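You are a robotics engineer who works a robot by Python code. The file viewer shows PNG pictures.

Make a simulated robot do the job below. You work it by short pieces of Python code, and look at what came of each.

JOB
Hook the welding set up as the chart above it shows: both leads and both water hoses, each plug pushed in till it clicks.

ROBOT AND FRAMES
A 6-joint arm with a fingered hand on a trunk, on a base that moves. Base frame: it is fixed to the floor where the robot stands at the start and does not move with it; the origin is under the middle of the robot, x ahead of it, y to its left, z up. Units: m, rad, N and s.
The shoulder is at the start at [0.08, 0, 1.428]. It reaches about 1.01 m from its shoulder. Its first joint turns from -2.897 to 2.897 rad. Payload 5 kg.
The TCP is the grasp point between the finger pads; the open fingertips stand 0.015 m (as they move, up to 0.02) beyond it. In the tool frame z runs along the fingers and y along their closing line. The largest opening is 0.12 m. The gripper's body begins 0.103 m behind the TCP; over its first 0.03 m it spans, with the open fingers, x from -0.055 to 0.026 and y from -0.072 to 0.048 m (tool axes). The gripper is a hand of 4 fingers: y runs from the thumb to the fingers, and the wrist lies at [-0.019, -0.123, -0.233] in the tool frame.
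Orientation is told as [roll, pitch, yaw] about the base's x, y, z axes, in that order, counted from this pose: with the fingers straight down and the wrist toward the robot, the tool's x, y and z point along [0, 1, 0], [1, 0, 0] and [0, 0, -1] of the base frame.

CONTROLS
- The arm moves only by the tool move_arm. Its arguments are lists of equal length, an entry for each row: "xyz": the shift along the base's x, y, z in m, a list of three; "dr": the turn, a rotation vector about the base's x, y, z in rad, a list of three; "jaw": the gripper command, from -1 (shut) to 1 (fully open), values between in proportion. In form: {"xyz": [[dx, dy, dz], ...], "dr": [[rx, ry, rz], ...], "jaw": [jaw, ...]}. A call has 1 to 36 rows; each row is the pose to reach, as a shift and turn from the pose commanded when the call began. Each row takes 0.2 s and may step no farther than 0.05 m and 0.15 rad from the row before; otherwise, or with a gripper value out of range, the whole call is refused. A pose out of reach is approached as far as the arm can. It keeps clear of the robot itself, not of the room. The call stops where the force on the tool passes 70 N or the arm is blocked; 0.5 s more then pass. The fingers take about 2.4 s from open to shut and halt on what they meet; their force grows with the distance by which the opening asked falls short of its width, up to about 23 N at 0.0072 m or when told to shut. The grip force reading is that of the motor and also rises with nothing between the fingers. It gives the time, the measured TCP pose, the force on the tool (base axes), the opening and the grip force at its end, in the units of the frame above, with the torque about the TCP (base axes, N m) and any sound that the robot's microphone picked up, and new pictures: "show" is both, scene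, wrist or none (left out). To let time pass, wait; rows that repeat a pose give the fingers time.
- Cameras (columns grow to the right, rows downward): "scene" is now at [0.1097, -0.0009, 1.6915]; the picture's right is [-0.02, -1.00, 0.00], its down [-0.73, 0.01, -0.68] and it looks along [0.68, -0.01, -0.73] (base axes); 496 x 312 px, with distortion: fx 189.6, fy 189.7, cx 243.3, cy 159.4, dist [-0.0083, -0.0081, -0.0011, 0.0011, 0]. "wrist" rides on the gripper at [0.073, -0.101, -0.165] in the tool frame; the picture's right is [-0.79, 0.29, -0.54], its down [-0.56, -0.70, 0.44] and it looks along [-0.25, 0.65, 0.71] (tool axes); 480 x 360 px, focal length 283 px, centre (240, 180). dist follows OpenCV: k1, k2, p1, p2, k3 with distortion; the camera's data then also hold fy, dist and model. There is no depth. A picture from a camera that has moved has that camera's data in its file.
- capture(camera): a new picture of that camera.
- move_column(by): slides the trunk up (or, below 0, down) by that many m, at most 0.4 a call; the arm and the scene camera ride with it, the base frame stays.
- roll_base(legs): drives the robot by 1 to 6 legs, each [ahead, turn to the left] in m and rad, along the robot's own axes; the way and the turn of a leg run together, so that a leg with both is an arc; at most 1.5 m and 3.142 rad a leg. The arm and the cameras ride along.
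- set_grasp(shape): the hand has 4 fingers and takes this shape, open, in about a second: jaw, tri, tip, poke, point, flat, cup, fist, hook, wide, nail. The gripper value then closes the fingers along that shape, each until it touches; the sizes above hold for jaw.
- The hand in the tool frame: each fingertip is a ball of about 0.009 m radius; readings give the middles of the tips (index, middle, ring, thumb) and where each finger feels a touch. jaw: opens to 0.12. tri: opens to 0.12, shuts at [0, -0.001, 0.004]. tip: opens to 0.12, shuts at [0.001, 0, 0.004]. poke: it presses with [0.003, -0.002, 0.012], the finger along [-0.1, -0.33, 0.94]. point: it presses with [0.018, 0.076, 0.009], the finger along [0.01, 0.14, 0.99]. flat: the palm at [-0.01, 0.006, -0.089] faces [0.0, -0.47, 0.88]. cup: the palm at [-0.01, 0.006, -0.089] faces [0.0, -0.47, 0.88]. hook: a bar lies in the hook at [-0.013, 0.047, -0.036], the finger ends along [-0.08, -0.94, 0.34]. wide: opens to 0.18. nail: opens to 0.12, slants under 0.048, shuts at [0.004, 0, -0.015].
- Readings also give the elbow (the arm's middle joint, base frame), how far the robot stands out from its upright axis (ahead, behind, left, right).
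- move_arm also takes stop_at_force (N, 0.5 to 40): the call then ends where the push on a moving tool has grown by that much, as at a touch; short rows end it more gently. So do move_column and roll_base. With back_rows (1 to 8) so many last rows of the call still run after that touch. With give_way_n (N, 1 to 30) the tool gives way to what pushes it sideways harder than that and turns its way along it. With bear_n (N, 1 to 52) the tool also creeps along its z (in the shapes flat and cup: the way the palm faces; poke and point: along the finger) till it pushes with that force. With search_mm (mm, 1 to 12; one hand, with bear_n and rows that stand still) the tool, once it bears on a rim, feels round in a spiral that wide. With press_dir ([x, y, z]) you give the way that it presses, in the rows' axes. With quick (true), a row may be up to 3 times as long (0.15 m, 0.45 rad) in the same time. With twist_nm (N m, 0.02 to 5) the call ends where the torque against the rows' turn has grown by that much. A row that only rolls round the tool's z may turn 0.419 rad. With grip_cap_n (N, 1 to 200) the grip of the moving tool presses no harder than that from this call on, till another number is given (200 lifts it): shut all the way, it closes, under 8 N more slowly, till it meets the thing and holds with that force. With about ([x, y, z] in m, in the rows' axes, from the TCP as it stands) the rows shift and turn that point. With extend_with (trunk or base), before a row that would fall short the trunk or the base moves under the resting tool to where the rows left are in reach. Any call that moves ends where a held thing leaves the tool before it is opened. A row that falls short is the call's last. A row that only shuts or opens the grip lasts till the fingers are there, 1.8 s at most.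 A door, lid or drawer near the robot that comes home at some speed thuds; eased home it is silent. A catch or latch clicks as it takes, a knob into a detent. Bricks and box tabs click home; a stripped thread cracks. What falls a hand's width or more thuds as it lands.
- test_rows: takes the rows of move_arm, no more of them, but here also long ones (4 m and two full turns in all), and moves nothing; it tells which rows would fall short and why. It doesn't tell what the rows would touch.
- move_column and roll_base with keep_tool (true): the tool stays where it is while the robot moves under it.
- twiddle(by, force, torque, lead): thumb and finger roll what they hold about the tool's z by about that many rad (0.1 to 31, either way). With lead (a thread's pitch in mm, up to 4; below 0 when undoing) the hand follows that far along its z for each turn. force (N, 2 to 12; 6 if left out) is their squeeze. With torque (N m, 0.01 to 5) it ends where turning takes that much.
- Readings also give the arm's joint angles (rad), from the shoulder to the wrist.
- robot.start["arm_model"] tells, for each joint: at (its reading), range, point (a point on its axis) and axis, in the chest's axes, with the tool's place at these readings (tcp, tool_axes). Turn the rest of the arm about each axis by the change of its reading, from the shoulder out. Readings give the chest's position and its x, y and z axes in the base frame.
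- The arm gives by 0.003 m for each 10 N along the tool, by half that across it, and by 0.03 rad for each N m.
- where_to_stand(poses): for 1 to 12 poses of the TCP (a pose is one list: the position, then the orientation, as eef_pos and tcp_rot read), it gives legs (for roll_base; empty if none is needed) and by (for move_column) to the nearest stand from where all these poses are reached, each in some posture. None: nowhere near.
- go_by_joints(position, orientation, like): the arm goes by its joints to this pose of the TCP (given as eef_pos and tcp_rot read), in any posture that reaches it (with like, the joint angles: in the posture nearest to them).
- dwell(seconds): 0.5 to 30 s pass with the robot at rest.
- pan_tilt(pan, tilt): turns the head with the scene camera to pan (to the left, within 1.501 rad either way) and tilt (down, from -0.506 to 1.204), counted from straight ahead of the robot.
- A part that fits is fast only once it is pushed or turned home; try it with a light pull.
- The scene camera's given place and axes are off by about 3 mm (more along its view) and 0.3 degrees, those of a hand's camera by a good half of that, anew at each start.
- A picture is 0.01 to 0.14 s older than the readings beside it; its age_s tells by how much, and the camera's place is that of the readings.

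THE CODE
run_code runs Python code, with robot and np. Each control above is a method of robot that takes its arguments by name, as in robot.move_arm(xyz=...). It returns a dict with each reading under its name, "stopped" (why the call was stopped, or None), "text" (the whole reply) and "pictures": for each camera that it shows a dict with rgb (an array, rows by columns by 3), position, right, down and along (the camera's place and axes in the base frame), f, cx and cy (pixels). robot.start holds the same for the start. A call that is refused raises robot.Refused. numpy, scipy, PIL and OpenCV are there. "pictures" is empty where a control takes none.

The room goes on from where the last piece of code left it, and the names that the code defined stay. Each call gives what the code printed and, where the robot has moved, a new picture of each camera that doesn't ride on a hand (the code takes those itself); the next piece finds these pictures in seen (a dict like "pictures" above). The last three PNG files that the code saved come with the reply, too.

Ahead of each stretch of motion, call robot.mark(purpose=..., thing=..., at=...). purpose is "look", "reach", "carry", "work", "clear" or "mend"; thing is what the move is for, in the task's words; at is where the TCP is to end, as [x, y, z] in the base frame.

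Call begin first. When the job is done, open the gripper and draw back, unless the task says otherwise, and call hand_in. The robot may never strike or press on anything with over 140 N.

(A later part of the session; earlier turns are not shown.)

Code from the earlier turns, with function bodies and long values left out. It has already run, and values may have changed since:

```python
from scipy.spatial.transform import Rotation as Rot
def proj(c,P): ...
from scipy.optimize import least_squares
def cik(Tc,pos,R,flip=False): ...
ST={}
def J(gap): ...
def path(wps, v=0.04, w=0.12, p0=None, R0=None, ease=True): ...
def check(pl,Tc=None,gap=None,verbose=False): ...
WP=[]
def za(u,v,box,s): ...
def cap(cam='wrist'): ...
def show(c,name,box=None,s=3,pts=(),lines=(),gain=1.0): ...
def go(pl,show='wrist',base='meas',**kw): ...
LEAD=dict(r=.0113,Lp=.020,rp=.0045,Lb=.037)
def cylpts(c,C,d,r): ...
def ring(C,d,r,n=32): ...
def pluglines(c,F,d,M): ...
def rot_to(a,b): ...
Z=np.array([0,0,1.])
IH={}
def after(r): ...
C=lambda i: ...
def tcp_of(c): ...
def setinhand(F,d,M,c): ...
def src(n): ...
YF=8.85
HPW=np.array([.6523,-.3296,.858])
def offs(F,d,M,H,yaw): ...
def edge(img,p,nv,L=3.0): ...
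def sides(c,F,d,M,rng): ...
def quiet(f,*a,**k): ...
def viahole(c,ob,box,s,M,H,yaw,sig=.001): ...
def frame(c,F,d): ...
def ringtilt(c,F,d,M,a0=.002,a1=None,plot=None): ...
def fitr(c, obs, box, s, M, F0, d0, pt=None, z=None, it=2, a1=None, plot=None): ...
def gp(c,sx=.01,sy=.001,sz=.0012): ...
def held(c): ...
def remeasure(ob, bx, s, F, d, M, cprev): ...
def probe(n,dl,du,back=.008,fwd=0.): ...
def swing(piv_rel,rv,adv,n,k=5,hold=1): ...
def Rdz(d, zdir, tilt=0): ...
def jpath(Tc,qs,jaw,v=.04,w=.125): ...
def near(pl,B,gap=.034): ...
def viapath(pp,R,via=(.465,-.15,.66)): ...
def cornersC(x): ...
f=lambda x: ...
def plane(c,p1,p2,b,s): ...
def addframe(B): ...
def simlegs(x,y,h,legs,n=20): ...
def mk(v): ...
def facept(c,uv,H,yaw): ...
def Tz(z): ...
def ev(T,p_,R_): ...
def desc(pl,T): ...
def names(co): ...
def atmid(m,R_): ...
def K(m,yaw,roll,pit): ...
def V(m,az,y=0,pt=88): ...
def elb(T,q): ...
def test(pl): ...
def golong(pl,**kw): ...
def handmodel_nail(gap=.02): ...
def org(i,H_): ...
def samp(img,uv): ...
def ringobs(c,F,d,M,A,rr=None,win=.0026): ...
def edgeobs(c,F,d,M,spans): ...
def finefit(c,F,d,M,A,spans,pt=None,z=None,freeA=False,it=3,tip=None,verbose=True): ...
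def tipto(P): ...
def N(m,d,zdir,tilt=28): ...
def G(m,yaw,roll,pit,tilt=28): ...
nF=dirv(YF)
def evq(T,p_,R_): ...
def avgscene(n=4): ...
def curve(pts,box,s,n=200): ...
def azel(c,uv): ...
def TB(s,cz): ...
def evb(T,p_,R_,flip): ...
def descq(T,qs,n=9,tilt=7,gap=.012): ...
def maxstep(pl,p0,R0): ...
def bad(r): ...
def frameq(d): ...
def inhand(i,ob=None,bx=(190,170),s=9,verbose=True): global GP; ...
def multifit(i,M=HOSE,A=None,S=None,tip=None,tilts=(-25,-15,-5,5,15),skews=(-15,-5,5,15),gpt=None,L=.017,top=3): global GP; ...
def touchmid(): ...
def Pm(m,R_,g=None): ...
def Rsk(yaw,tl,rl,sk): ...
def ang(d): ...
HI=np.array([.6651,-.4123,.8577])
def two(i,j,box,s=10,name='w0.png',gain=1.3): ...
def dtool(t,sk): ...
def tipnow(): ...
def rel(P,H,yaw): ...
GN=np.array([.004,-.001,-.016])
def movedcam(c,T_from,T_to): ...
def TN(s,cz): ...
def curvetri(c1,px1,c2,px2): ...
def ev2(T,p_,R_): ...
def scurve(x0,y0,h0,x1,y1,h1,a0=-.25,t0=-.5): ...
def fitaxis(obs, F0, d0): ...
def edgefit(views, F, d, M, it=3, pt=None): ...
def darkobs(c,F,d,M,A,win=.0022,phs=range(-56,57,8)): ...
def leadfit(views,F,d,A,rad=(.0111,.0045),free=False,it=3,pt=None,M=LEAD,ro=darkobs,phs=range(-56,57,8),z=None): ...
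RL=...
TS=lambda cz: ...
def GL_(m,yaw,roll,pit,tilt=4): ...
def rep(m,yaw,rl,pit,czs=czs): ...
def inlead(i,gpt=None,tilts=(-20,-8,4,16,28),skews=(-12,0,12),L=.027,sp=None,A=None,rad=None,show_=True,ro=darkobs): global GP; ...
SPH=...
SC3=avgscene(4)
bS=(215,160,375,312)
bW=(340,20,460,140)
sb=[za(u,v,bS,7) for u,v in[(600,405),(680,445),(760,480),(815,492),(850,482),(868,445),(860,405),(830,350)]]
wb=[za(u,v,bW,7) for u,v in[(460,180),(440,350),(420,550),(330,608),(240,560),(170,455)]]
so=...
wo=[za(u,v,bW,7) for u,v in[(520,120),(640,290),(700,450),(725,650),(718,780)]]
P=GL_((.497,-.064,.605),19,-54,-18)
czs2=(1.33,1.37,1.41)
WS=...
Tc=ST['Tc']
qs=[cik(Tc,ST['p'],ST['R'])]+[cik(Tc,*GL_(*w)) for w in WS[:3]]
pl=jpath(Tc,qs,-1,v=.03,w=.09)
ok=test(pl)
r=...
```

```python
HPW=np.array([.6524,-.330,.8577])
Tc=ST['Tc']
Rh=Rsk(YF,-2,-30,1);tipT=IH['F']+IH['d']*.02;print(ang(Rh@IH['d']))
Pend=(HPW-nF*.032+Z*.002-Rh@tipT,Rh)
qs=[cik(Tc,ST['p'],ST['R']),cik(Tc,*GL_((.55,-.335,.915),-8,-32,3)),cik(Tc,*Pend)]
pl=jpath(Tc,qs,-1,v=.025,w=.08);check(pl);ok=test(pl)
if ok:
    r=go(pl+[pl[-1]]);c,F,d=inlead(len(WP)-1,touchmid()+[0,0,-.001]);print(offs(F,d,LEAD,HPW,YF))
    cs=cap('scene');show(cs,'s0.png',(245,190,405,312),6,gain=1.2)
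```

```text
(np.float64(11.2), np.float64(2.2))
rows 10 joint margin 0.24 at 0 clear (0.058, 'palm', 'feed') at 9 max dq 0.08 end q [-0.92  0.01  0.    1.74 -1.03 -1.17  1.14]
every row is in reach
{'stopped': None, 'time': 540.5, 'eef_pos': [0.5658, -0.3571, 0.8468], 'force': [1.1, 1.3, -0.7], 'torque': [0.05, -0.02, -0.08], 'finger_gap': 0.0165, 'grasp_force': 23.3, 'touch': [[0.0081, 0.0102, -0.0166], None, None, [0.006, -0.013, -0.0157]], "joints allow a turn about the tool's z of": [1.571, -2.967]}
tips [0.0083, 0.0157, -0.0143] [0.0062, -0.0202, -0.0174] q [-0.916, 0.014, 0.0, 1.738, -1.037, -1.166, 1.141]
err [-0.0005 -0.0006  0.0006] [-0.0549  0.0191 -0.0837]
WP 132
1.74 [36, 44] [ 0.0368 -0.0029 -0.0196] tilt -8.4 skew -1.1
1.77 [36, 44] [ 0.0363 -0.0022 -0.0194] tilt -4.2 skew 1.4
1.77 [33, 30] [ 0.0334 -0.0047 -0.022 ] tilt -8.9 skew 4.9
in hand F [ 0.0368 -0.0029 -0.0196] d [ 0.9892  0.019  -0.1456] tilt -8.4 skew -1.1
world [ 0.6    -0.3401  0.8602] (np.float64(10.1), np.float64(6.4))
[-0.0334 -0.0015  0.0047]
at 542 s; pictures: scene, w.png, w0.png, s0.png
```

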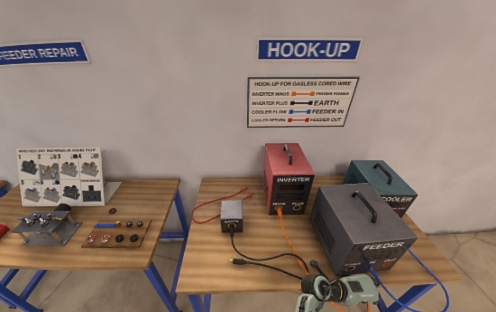

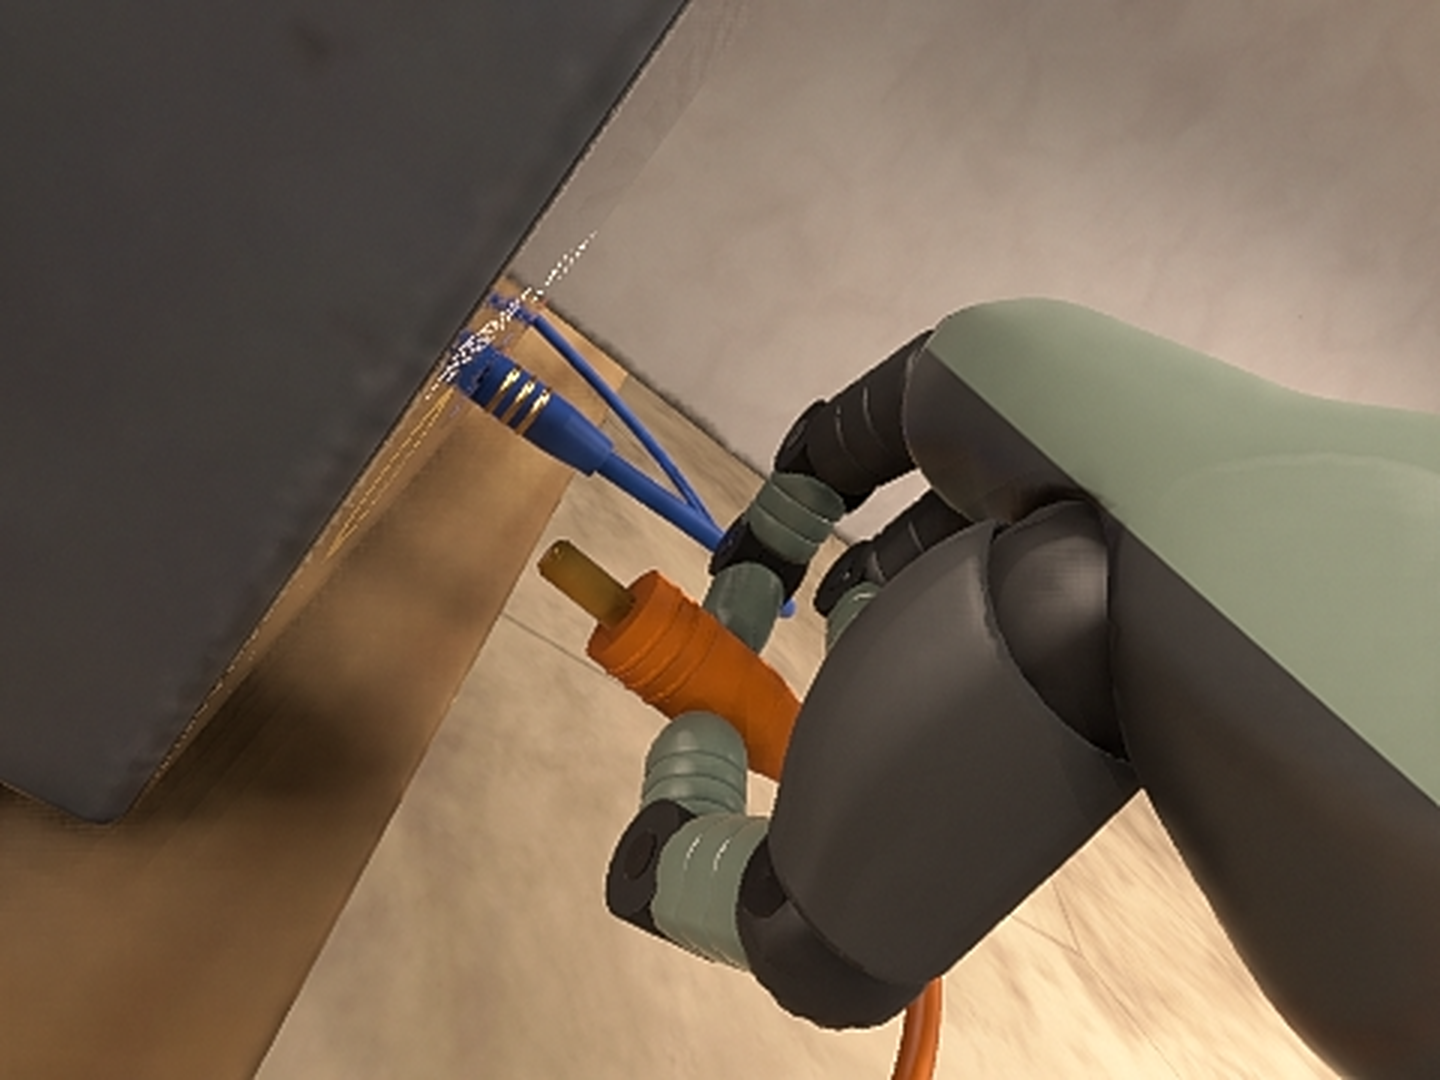

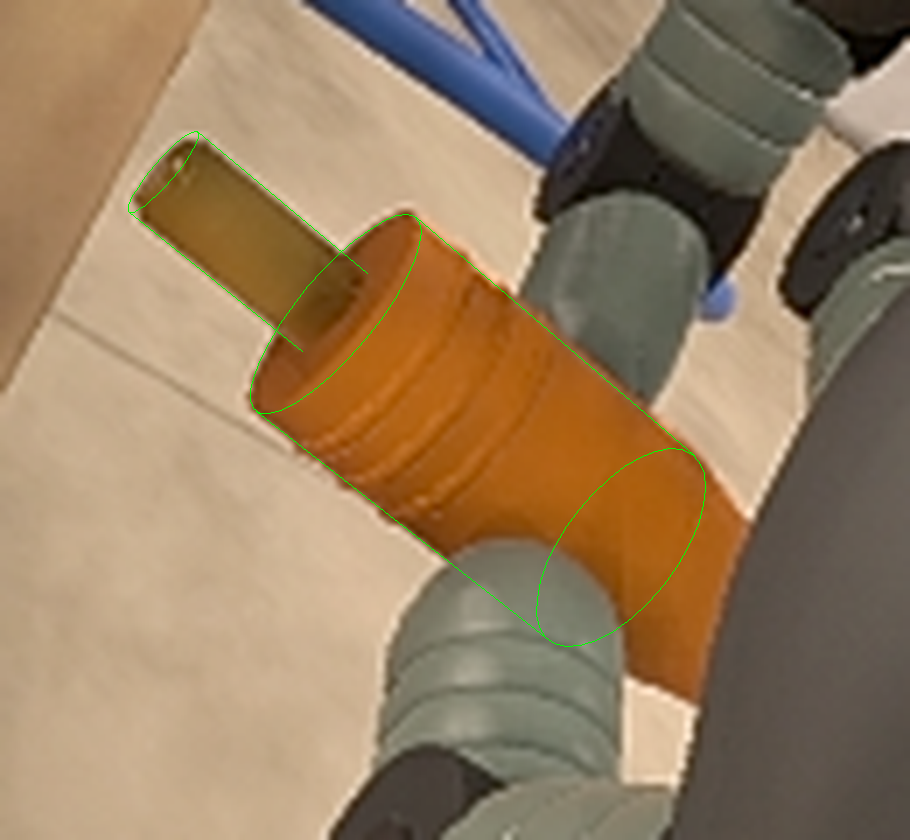

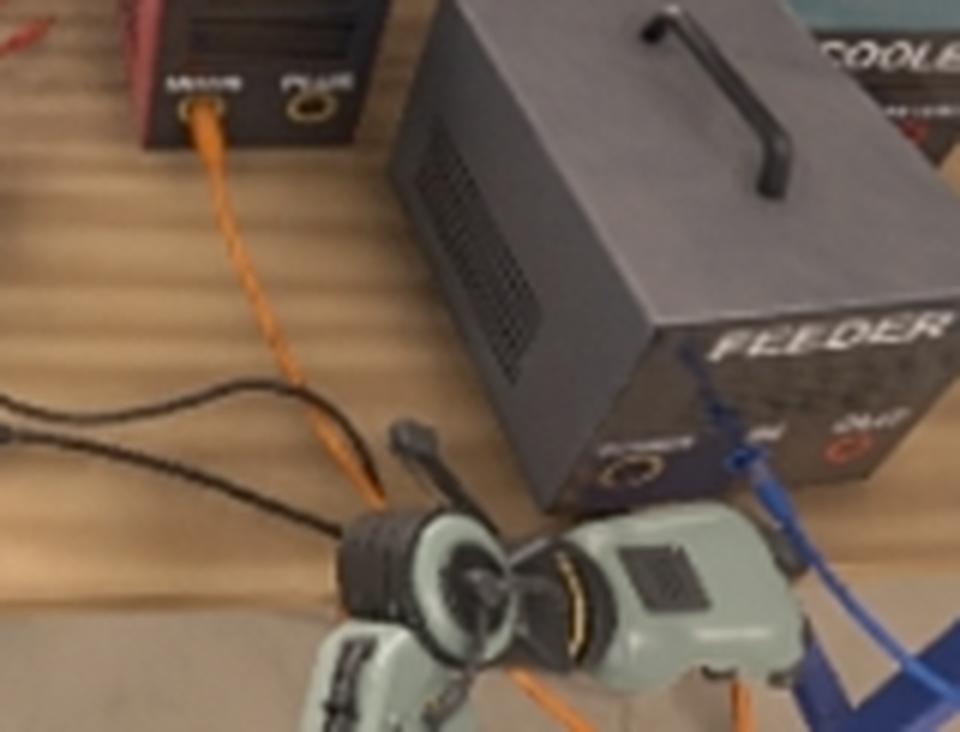

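```python
def rimobs(c,F,d,M,phs):
    im=c['rgb'].astype(float);m,n=frame(c,F,d);out=[]
    for ph in np.radians(list(phs)):
        P=F+M['r']*(np.cos(ph)*m+np.sin(ph)*n);u=proj(c,P);t=proj(c,F+M['r']*(np.cos(ph+.02)*m+np.sin(ph+.02)*n))-u;nv=np.array([t[1],-t[0]]);nv/=np.linalg.norm(nv)
        ts=np.linspace(-2.5,2.5,21);pr=np.stack([samp(im[...,k],u[None]+ts[:,None]*nv[None]) for k in range(3)],1)
        a,b=pr[:3].mean(0),pr[-3:].mean(0);dv=b-a
        if np.linalg.norm(dv)<12: continue
        f=np.clip((pr-a)@dv/(dv@dv),0,1);out.append((ph,u+nv*(2.5-f.mean()*5),nv))
    return out
def rimfit(c,F,d,M,sp,rad,pt,near=range(-56,57,8),far=list(range(104,141,6))+list(range(220,257,6)),it=4,z=None):
    u=np.cross(d,[.1,0.3,1]);u/=np.linalg.norm(u);v=np.cross(d,u);d0=d
    def D(x): e=d0+x[3]*u+x[4]*v;return e/np.linalg.norm(e)
    x=np.r_[F,0,0]
    for _ in range(it):
        E=edgeobs(c,x[:3],D(x),M,sp);RO=rimobs(c,x[:3],D(x),M,list(near)+list(far))
        def res(y):
            F_,d_=y[:3],D(y);e=[];m,n=frame(c,F_,d_)
            for side,a,r_,uv,nv in E: e.append((proj(c,cylpts(c,F_-d_*a,d_,rad[0] if a>0 else rad[1])[side])-uv)@nv/.5)
            for ph,uv,nv in RO: e.append((proj(c,F_+rad[0]*(np.cos(ph)*m+np.sin(ph)*n))-uv)@nv/.4)
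            if pt is not None: w=pt[0]-F_;e+=list(pt[1]@(w-(w@d_)*d_))
            if z is not None: e+=[(F_[2]-z)/.0002]
            return np.array(e)
        s=least_squares(res,x,x_scale=[.001]*3+[.02]*2,loss='soft_l1');x=s.x
    print(x[:3],ang(D(x)),'n',len(E),len(RO),'rms %.2f'%np.sqrt((s.fun**2).mean()),np.sqrt(np.diag(np.linalg.inv(s.jac.T@s.jac))).round(4));return x[:3],D(x)
c=C(132);GP=np.array([.007,-.0014,-.0168])
for rad in(RL,(.0111,.0043)):
    F2,d2=rimfit(c,F,d,LEAD,SPH,rad,gp(c));setinhand(F2,d2,LEAD,c);print(offs(F2,d2,LEAD,HPW,YF))
show(c,'w0.png',(90,100,280,270),6,lines=pluglines(c,F2,d2,LEAD)+[ring(HPW,nF,.0176),[HI,HI-nF*.041]],pts=[HPW],gain=1.3)
```

```text
[ 0.6002 -0.3418  0.8594] (np.float64(7.0), np.float64(4.7)) n 36 28 rms 0.43 [0.0001 0.0009 0.0004 0.0059 0.005 ]
in hand F [ 0.0368 -0.0018 -0.018 ] d [ 0.9944  0.0517 -0.0924] tilt -5.3 skew -3.0
[-0.0334 -0.0043  0.0033]
[ 0.6005 -0.3395  0.8604] (np.float64(7.2), np.float64(4.7)) n 36 28 rms 0.50 [0.0001 0.0008 0.0004 0.0058 0.0049]
in hand F [ 0.0373 -0.0032 -0.02  ] d [ 0.9943  0.0487 -0.0951] tilt -5.5 skew -2.8
[-0.0328 -0.002   0.0044]
at 542 s; pictures: w0.png
```

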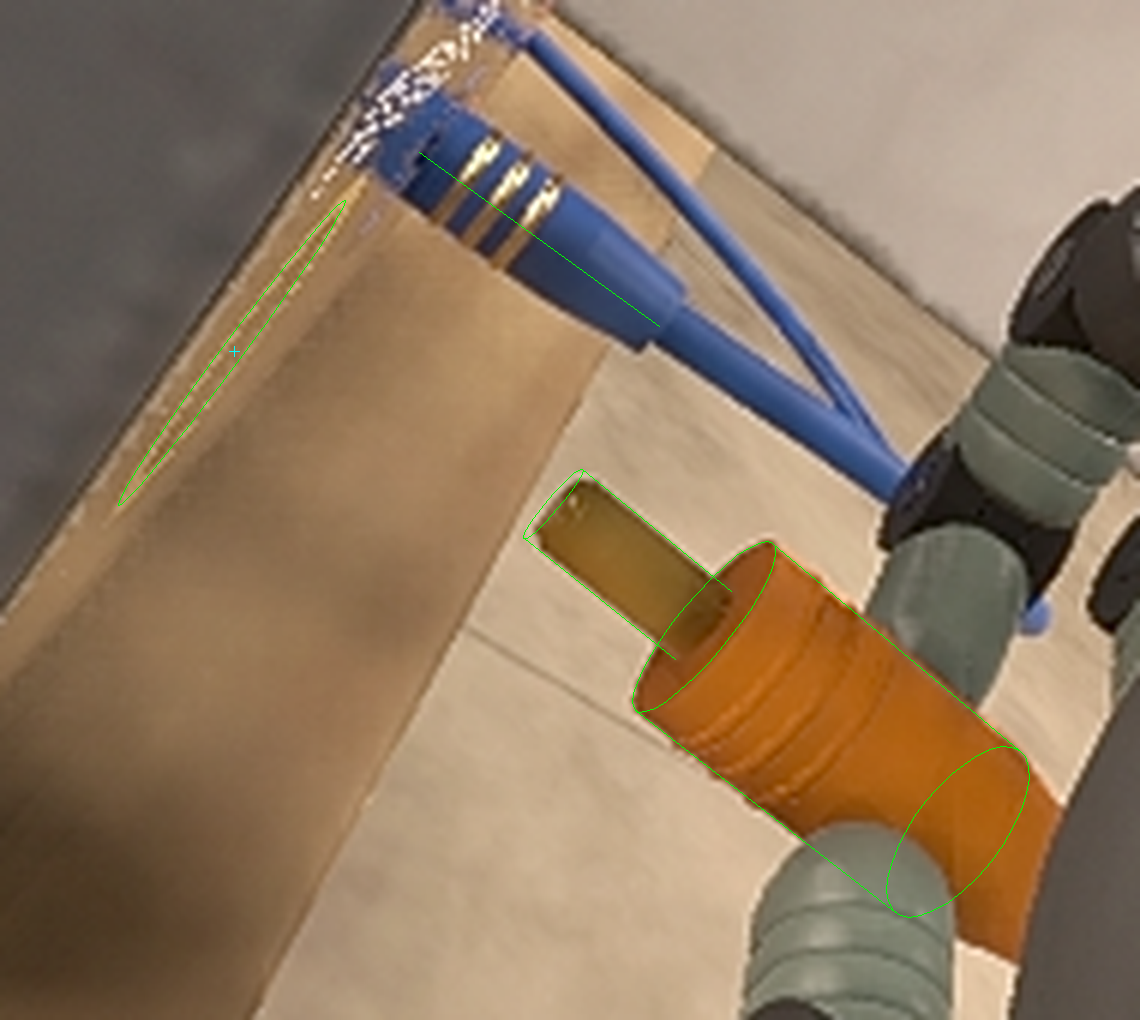

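```python
robot.mark(purpose='work',thing='orange lead plug into FEEDER POWER',at=[0.615,-0.346,0.846])
F2,d2=rimfit(c,F,d,LEAD,SPH,RL,gp(c));setinhand(F2,d2,LEAD,c)
tipT=IH['F']+IH['d']*.02
Q=Rot.from_rotvec(Rot.from_matrix(rot_to(ST['R']@IH['d'],nF)).as_rotvec()*.7).as_matrix();R1=Q@ST['R'];print(ang(R1@IH['d']))
pt_=lambda s_:HPW+nF*s_-R1@tipT
pl=path([(pt_(-.012),R1,-1)],v=.007,w=.03);pl+=[pl[-1]];check(pl)
r=go(pl);print(rel(tipnow(),HPW,YF))
c=C(len(WP)-1);p_,R_=tcp_of(c);F2,d2=rimfit(c,p_+R_@IH['F'],R_@IH['d'],LEAD,SPH[:4],RL,gp(c));setinhand(F2,d2,LEAD,c);print(offs(F2,d2,LEAD,HPW,YF))
show(c,'w0.png',(130,130,280,270),7,lines=pluglines(c,F2,d2,LEAD)+[ring(HPW,nF,.0176)],pts=[HPW],gain=1.3)
```

```text
[ 0.6002 -0.3418  0.8594] (np.float64(7.0), np.float64(4.7)) n 36 28 rms 0.43 [0.0001 0.0009 0.0004 0.0059 0.005 ]
in hand F [ 0.0368 -0.0018 -0.018 ] d [ 0.9944  0.0517 -0.0924] tilt -5.3 skew -3.0
(np.float64(8.3), np.float64(1.5))
rows 6 joint margin 0.81 at 4 clear (0.035, 'palm', 'feed') at 4 max dq 0.01 end q [-0.95  0.06  0.    1.69 -1.06 -1.2   1.1 ]
{'stopped': None, 'time': 543.6, 'eef_pos': [0.586, -0.3503, 0.8449], 'force': [1.5, -0.7, 0.1], 'torque': [0.02, 0.01, -0.07], 'finger_gap': 0.0166, 'grasp_force': 22.5, 'touch': [[0.0071, 0.0102, -0.0158], None, None, [0.0059, -0.0125, -0.0162]], "joints allow a turn about the tool's z of": [1.571, -2.967]}
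tips [0.0062, 0.0149, -0.0151] [0.0062, -0.0202, -0.0174] q [-0.956, 0.059, 0.0, 1.682, -1.061, -1.197, 1.112]
err [ 0.0012  0.0003 -0.0007] [-0.0386  0.0786 -0.1647]
WP 133
[-0.0107 -0.     -0.0007]
[ 0.6201 -0.3343  0.8562] (np.float64(6.6), np.float64(3.6)) n 24 29 rms 0.47 [0.0001 0.0009 0.0004 0.0064 0.0052]
in hand F [ 0.0361 -0.0006 -0.0177] d [ 0.9892  0.0945 -0.1124] tilt -6.5 skew -5.4
[-0.0126 -0.0001 -0.0003]
at 544 s; pictures: scene, w.png, w0.png
```

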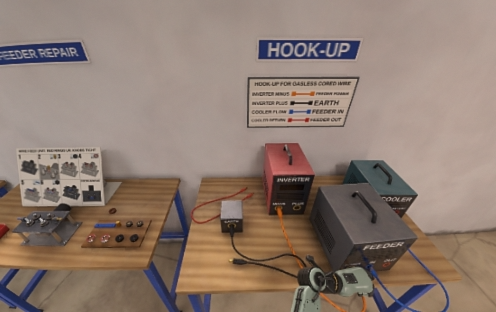

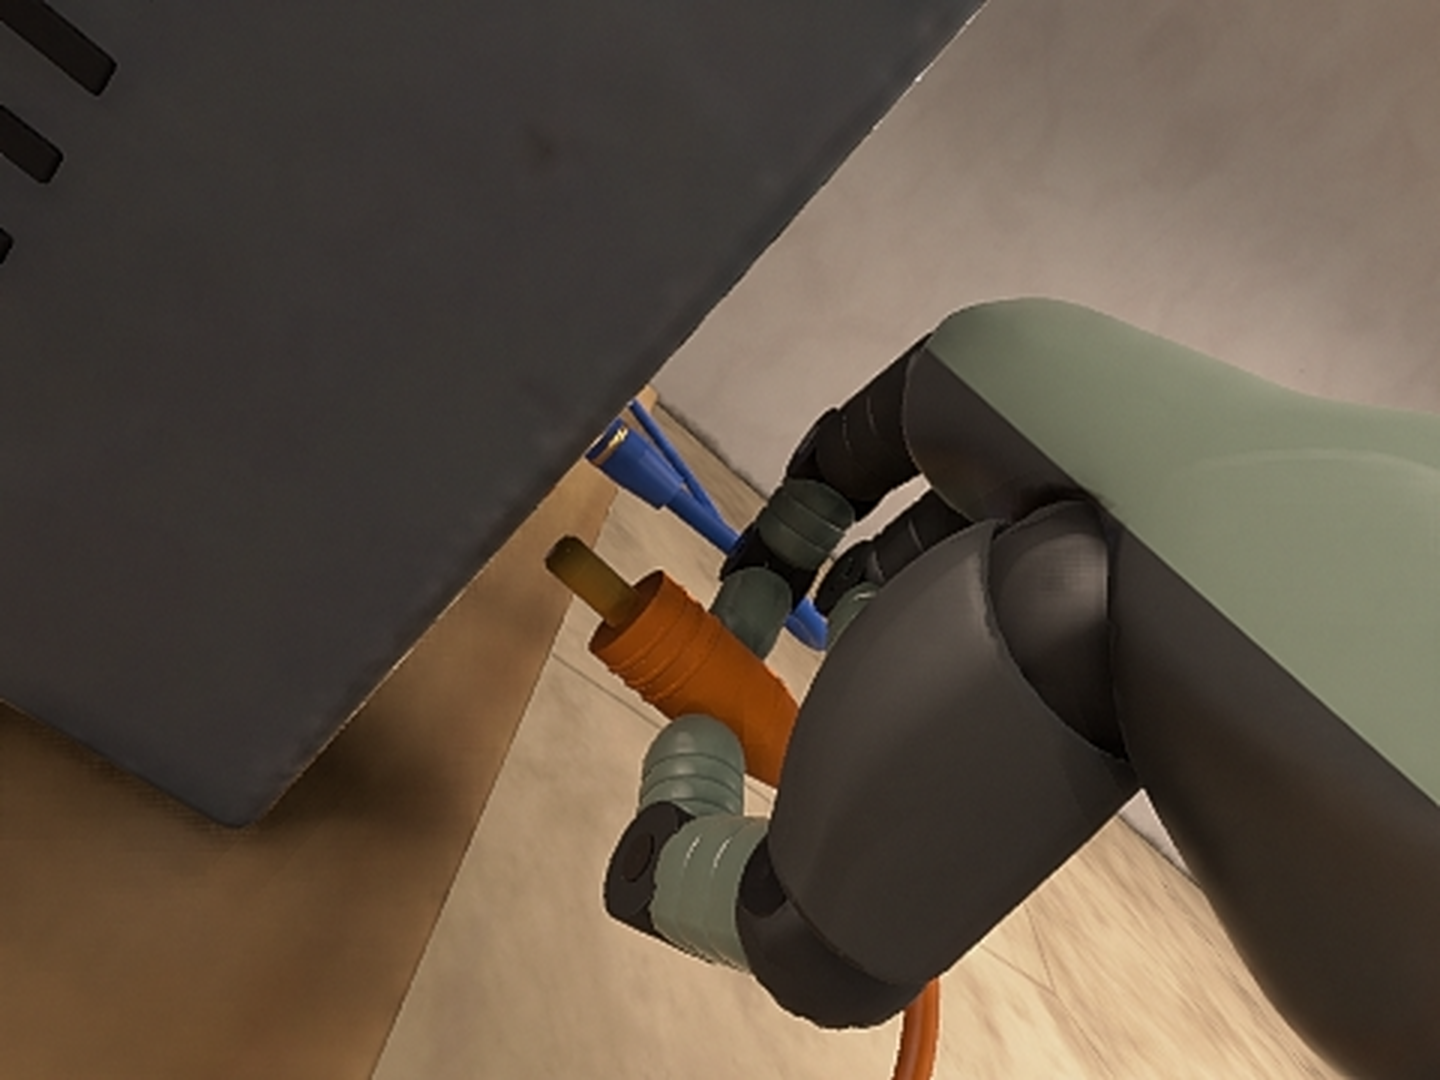

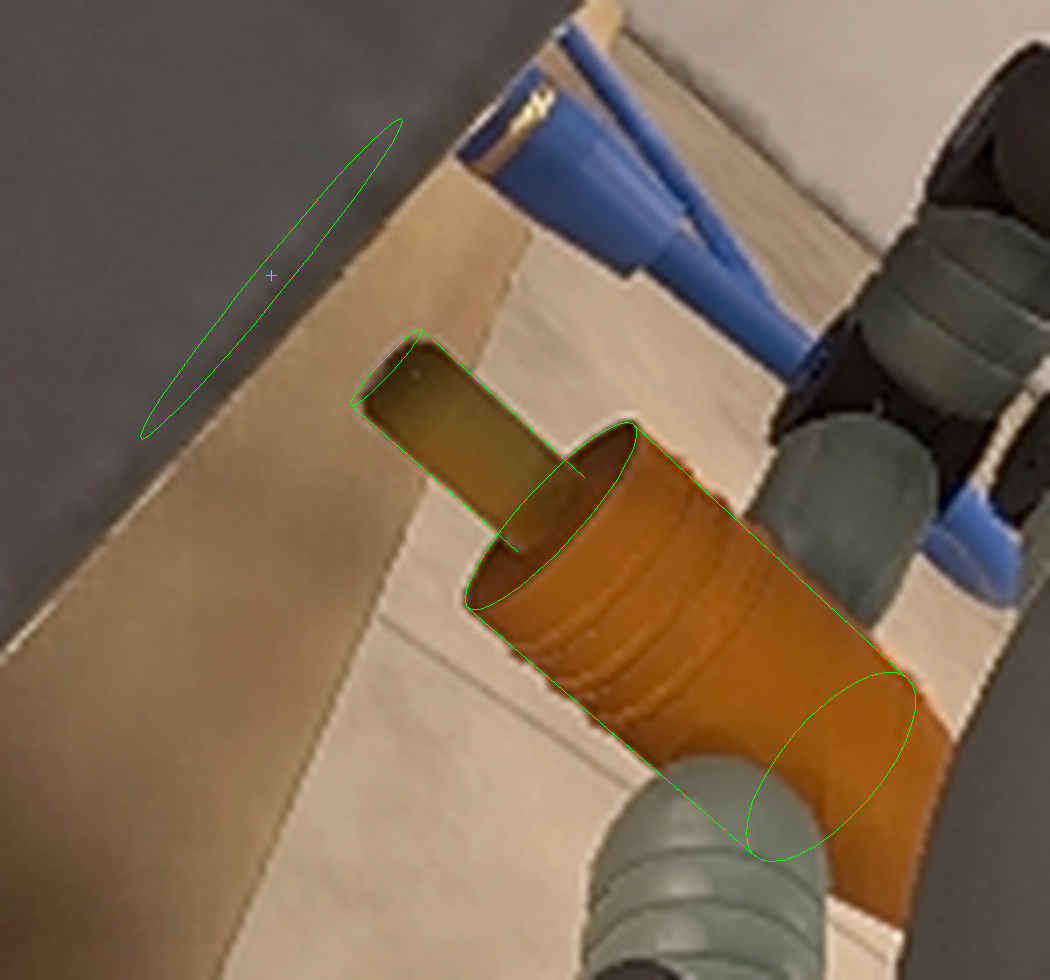

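```python
p0=ST['cp'].copy();R1=ST['cR'];tipT=IH['F']+IH['d']*.02
pl=[(p0+nF*s_,R1,-1) for s_ in(.004,.008,.011,.014,.017,.0195,.0195,.0195)];check(pl)
r=go(pl,base='cmd',stop_at_force=7);print(r['text']);print(rel(tipnow(),HPW,YF))
c=C(len(WP)-1);p_,R_=tcp_of(c)
show(c,'w0.png',(150,150,280,270),7,lines=pluglines(c,p_+R_@IH['F'],R_@IH['d'],LEAD),pts=[HPW],gain=1.3)
```

```text
rows 8 joint margin 0.79 at 5 clear (0.015, 'palm', 'feed') at 5 max dq 0.01 end q [-0.98  0.1   0.    1.64 -1.07 -1.21  1.12]
{'stopped': None, 'time': 545.4, 'eef_pos': [0.6033, -0.3468, 0.8443], 'force': [-0.6, 1.0, -0.5], 'mean force': [-1.5, 0.8, -0.54], 'torque': [0.04, -0.05, -0.01], 'finger_gap': 0.0165, 'grasp_force': 22.5, 'touch': [[0.0039, 0.0094, -0.0165], None, None, [0.0049, -0.0124, -0.0162]], "joints allow a turn about the tool's z of": [1.571, -3.142]}
tips [0.0049, 0.0143, -0.0154] [0.0056, -0.0198, -0.0172] q [-0.979, 0.098, 0.0, 1.635, -1.072, -1.21, 1.131]
err [-0.0008  0.0008 -0.0013] [-0.02   -0.0188 -0.1073]
WP 134
time: 545.4
eef_pos: [0.6033, -0.3468, 0.8443]
tcp_rot: [-0.093, -0.525, -1.383]
force: [-0.6, 1.0, -0.5]
mean force: [-1.5, 0.8, -0.54]
torque: [0.04, -0.05, -0.01]
finger_gap: 0.0165
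grasp_force: 22.5
shape: nail
fingertips: [[0.0049, 0.0143, -0.0154], [-0.0109, -0.0027, -0.0684], [-0.0327, -0.0056, -0.078], [0.0056, -0.0198, -0.0172]]
touch: [[0.0039, 0.0094, -0.0165], -, -, [0.0049, -0.0124, -0.0162]]
joint angles: [-0.979, 0.098, 0.0, 1.635, -1.072, -1.21, 1.131]
elbow: [0.2434, -0.0065, 0.97]
joints allow a turn about the tool's z of: [1.571, -3.142]
trunk travel left (down, up): [-0.649, 0.191]
robot x, y, heading: [0.1536, 0.1029, -1.35]
stands out: [0.579, 0.296, 0.452, 0.338]
chest position: [0.1543, 0.1006, 1.369]
chest axes: [[0.2254, -0.9743, 0.0001], [0.9743, 0.2254, 0.0], [0.0, 0.0001, 1.0]]
head pan, tilt: [1.4, 0.599]
[ 0.0062 -0.0009 -0.    ]
at 545 s; pictures: scene, w.png, w0.png
```

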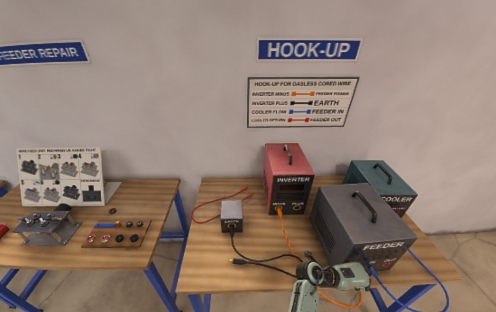

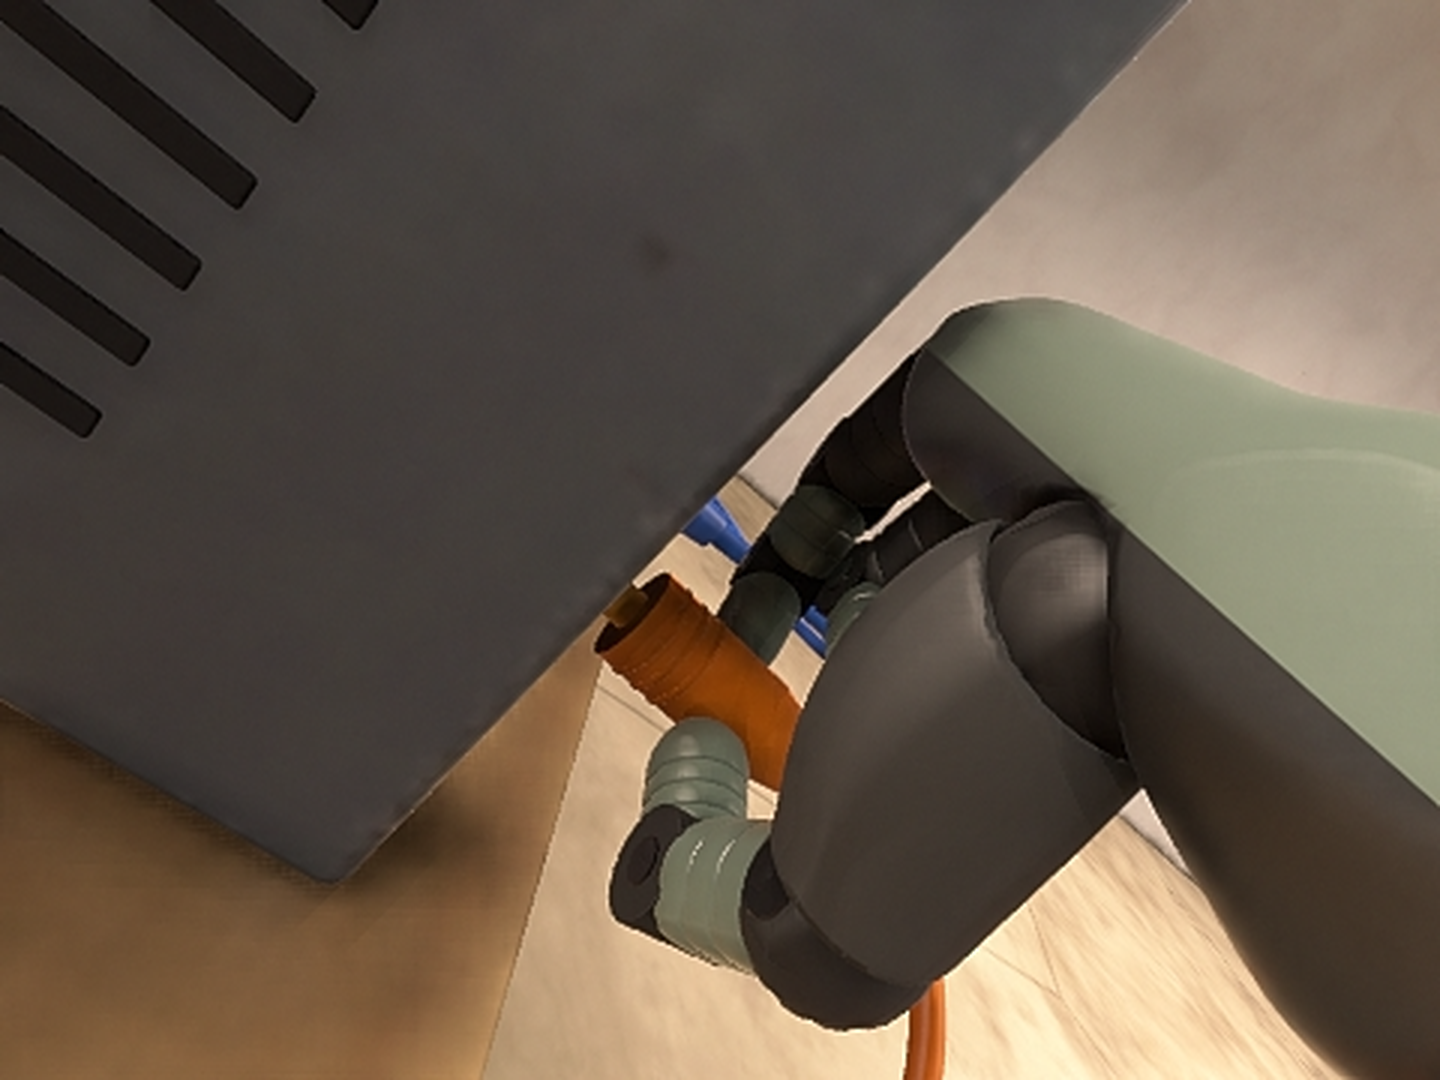

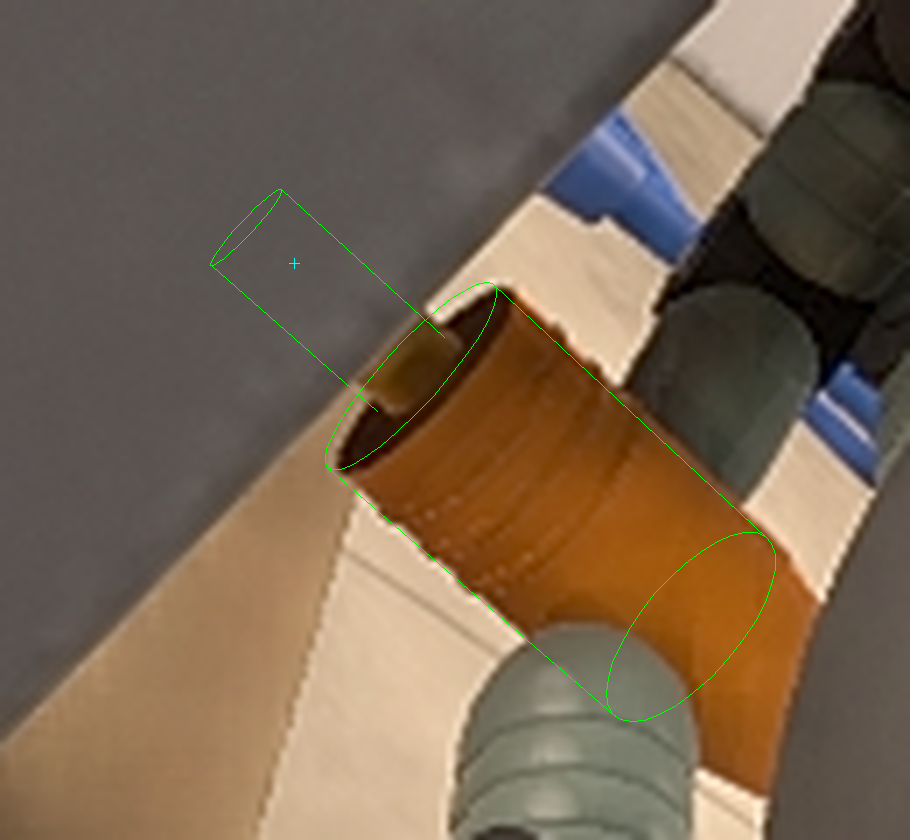

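```python
p0=ST['cp'].copy();R1=ST['cR']
pl=[(p0+nF*s_+Z*.0005,R1,-1) for s_ in(.003,.006,.009,.011,.013,.013)];check(pl)
r=go(pl,base='cmd',stop_at_force=11);print(r['text']);print(rel(tipnow(),HPW,YF))
c=C(len(WP)-1);p_,R_=tcp_of(c)
show(c,'w0.png',(150,150,280,270),7,lines=pluglines(c,p_+R_@IH['F'],R_@IH['d'],LEAD),pts=[HPW],gain=1.3)
```

```text
rows 6 joint margin 0.78 at 4 clear (0.002, 'palm', 'feed') at 4 max dq 0.01 end q [-0.99  0.13  0.    1.61 -1.07 -1.22  1.14]
{'stopped': "stopped in row 5: the force on the tool changed by as much as was asked; the commanded pose now lies on the row's line, as far along as the tool got", 'time': 546.9, 'eef_pos': [0.6081, -0.3464, 0.8459], 'force': [-2.8, -0.9, 0.2], 'torque': [0.06, -0.11, -0.05], 'finger_gap': 0.0161, 'grasp_force': 22.8, 'touch': [[0.0051, 0.01, -0.0158], None, None, [0.0036, -0.0137, -0.0155]], "joints allow a turn about the tool's z of": [1.571, -3.142], 'stopped in row 5': "the force on the tool changed by as much as was asked; the commanded pose now lies on the row's line, as far along as the tool got"}
tips [0.0055, 0.0153, -0.0147] [0.0056, -0.0198, -0.0172] q [-0.984, 0.11, 0.0, 1.623, -1.072, -1.215, 1.134]
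err [-0.0088 -0.0008 -0.0002] [-0.0106 -0.0675  0.036 ]
WP 135
time: 546.9
eef_pos: [0.6081, -0.3464, 0.8459]
tcp_rot: [-0.092, -0.525, -1.381]
force: [-2.8, -0.9, 0.2]
torque: [0.06, -0.11, -0.05]
finger_gap: 0.0161
grasp_force: 22.8
shape: nail
fingertips: [[0.0055, 0.0153, -0.0147], [-0.0109, -0.0027, -0.0684], [-0.0327, -0.0056, -0.078], [0.0056, -0.0198, -0.0172]]
touch: [[0.0051, 0.01, -0.0158], -, -, [0.0036, -0.0137, -0.0155]]
joint angles: [-0.984, 0.11, 0.0, 1.623, -1.072, -1.215, 1.134]
elbow: [0.2475, -0.0049, 0.9686]
joints allow a turn about the tool's z of: [1.571, -3.142]
trunk travel left (down, up): [-0.649, 0.191]
robot x, y, heading: [0.1536, 0.1029, -1.349]
stands out: [0.58, 0.296, 0.457, 0.338]
chest position: [0.1514, 0.0998, 1.3699]
chest axes: [[0.2259, -0.9741, 0.0], [0.9741, 0.2259, 0.0006], [-0.0006, -0.0001, 1.0]]
head pan, tilt: [1.4, 0.599]
stopped in row 5: the force on the tool changed by as much as was asked; the commanded pose now lies on the row's line, as far along as the tool got
[ 0.0109 -0.0011  0.0016]
at 547 s; pictures: scene, w.png, w0.png
```

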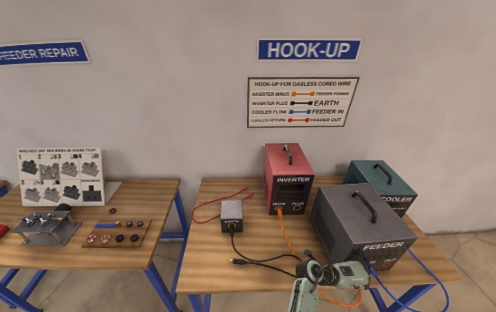

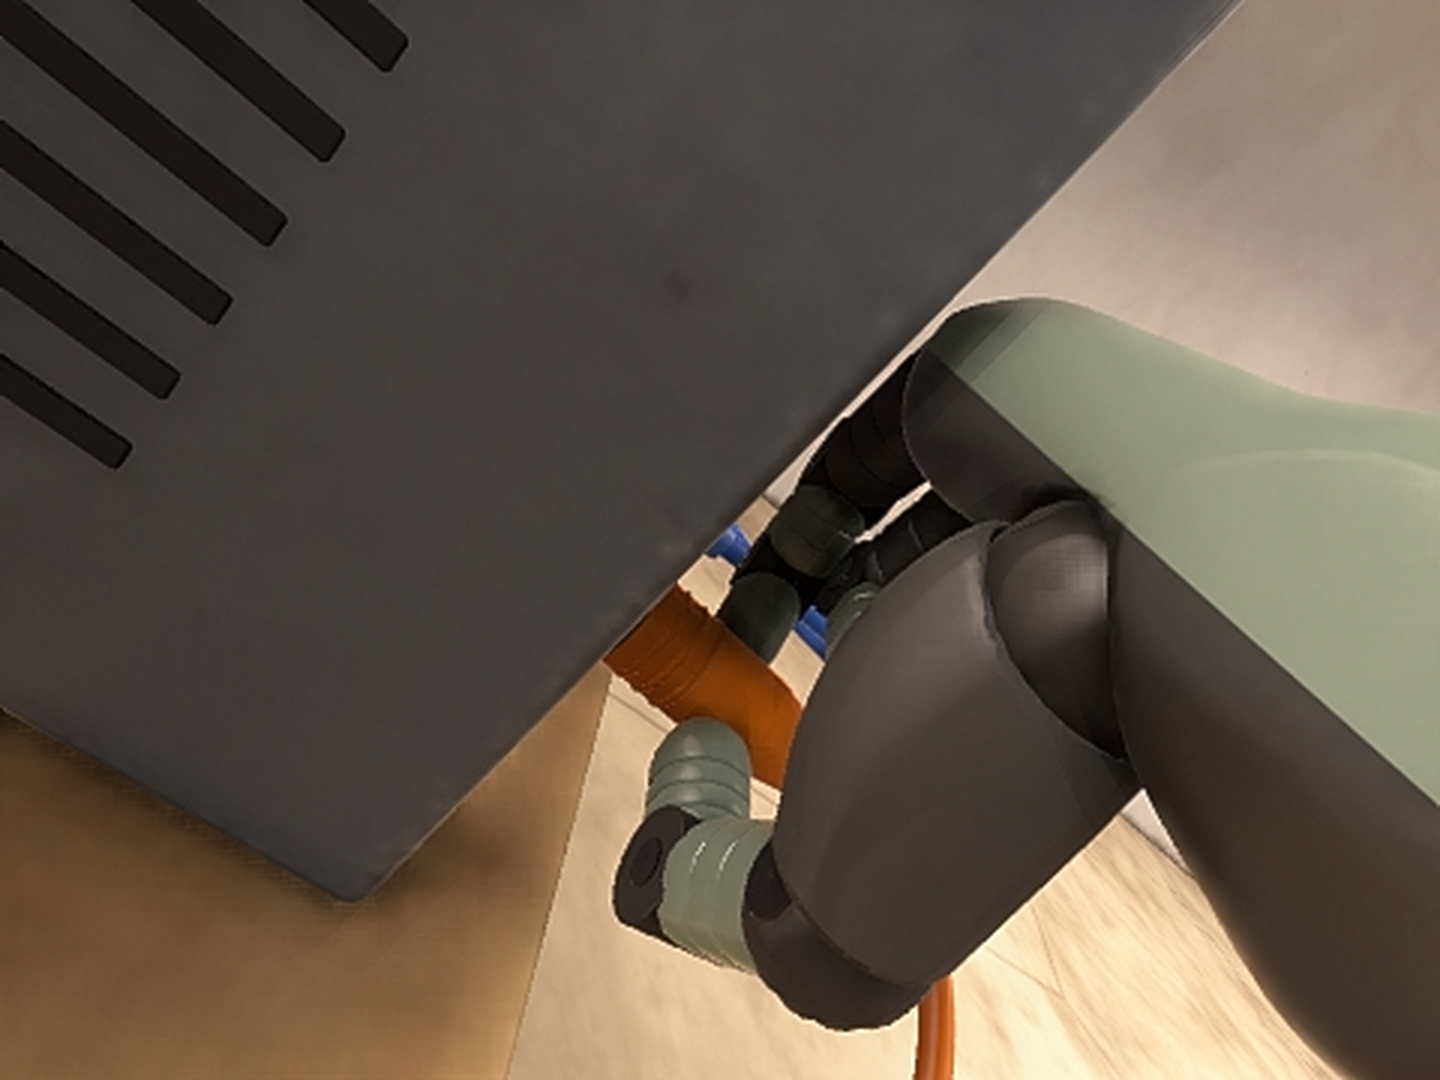

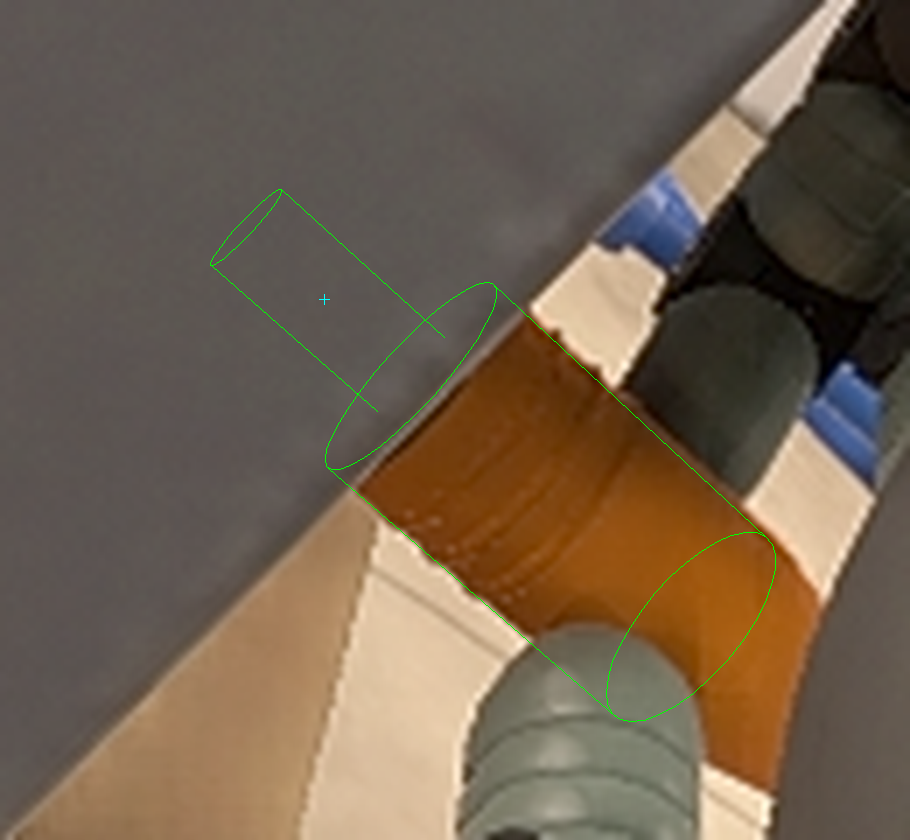

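```python
jo=J(.034);lf=np.cross(Z,nF)
R4=Rsk(YF,10,-30,0);p4,_=Pm(HPW-nF*.074+lf*.002-Z*.003,R4,GN)
pl=[(ST['p'],ST['R'],jo)]+[(p,R_,jo) for p,R_,_ in path([(p4,R4,jo)],v=.012,w=.06)];pl+=[pl[-1]];check(pl)
r=go(pl);c=C(len(WP)-1)
show(c,'w0.png',(130,130,290,280),6,pts=[HPW,ST['p']+ST['R']@GN],lines=[[HPW,HPW-nF*.0715]],gain=1.3)
```

```text
rows 8 joint margin 0.78 at 6 clear (0.011, 'palm', 'feed') at 0 max dq 0.06 end q [-0.87 -0.06  0.    1.78 -0.94 -0.95  1.21]
{'stopped': None, 'time': 549.5, 'eef_pos': [0.58, -0.3482, 0.8393], 'force': [-0.3, 0.4, 0.0], 'torque': [0.01, -0.02, -0.05], 'finger_gap': 0.0352, 'grasp_force': 0.0, "joints allow a turn about the tool's z of": [1.92, -0.524]}
tips [0.0034, 0.026, -0.0145] [0.0032, -0.0264, -0.0172] q [-0.864, -0.065, 0.0, 1.791, -0.935, -0.941, 1.197]
err [ 0.0008  0.0004 -0.0017] [0.0628 0.1876 0.3192]
WP 136
at 550 s; pictures: scene, w.png, w0.png
```

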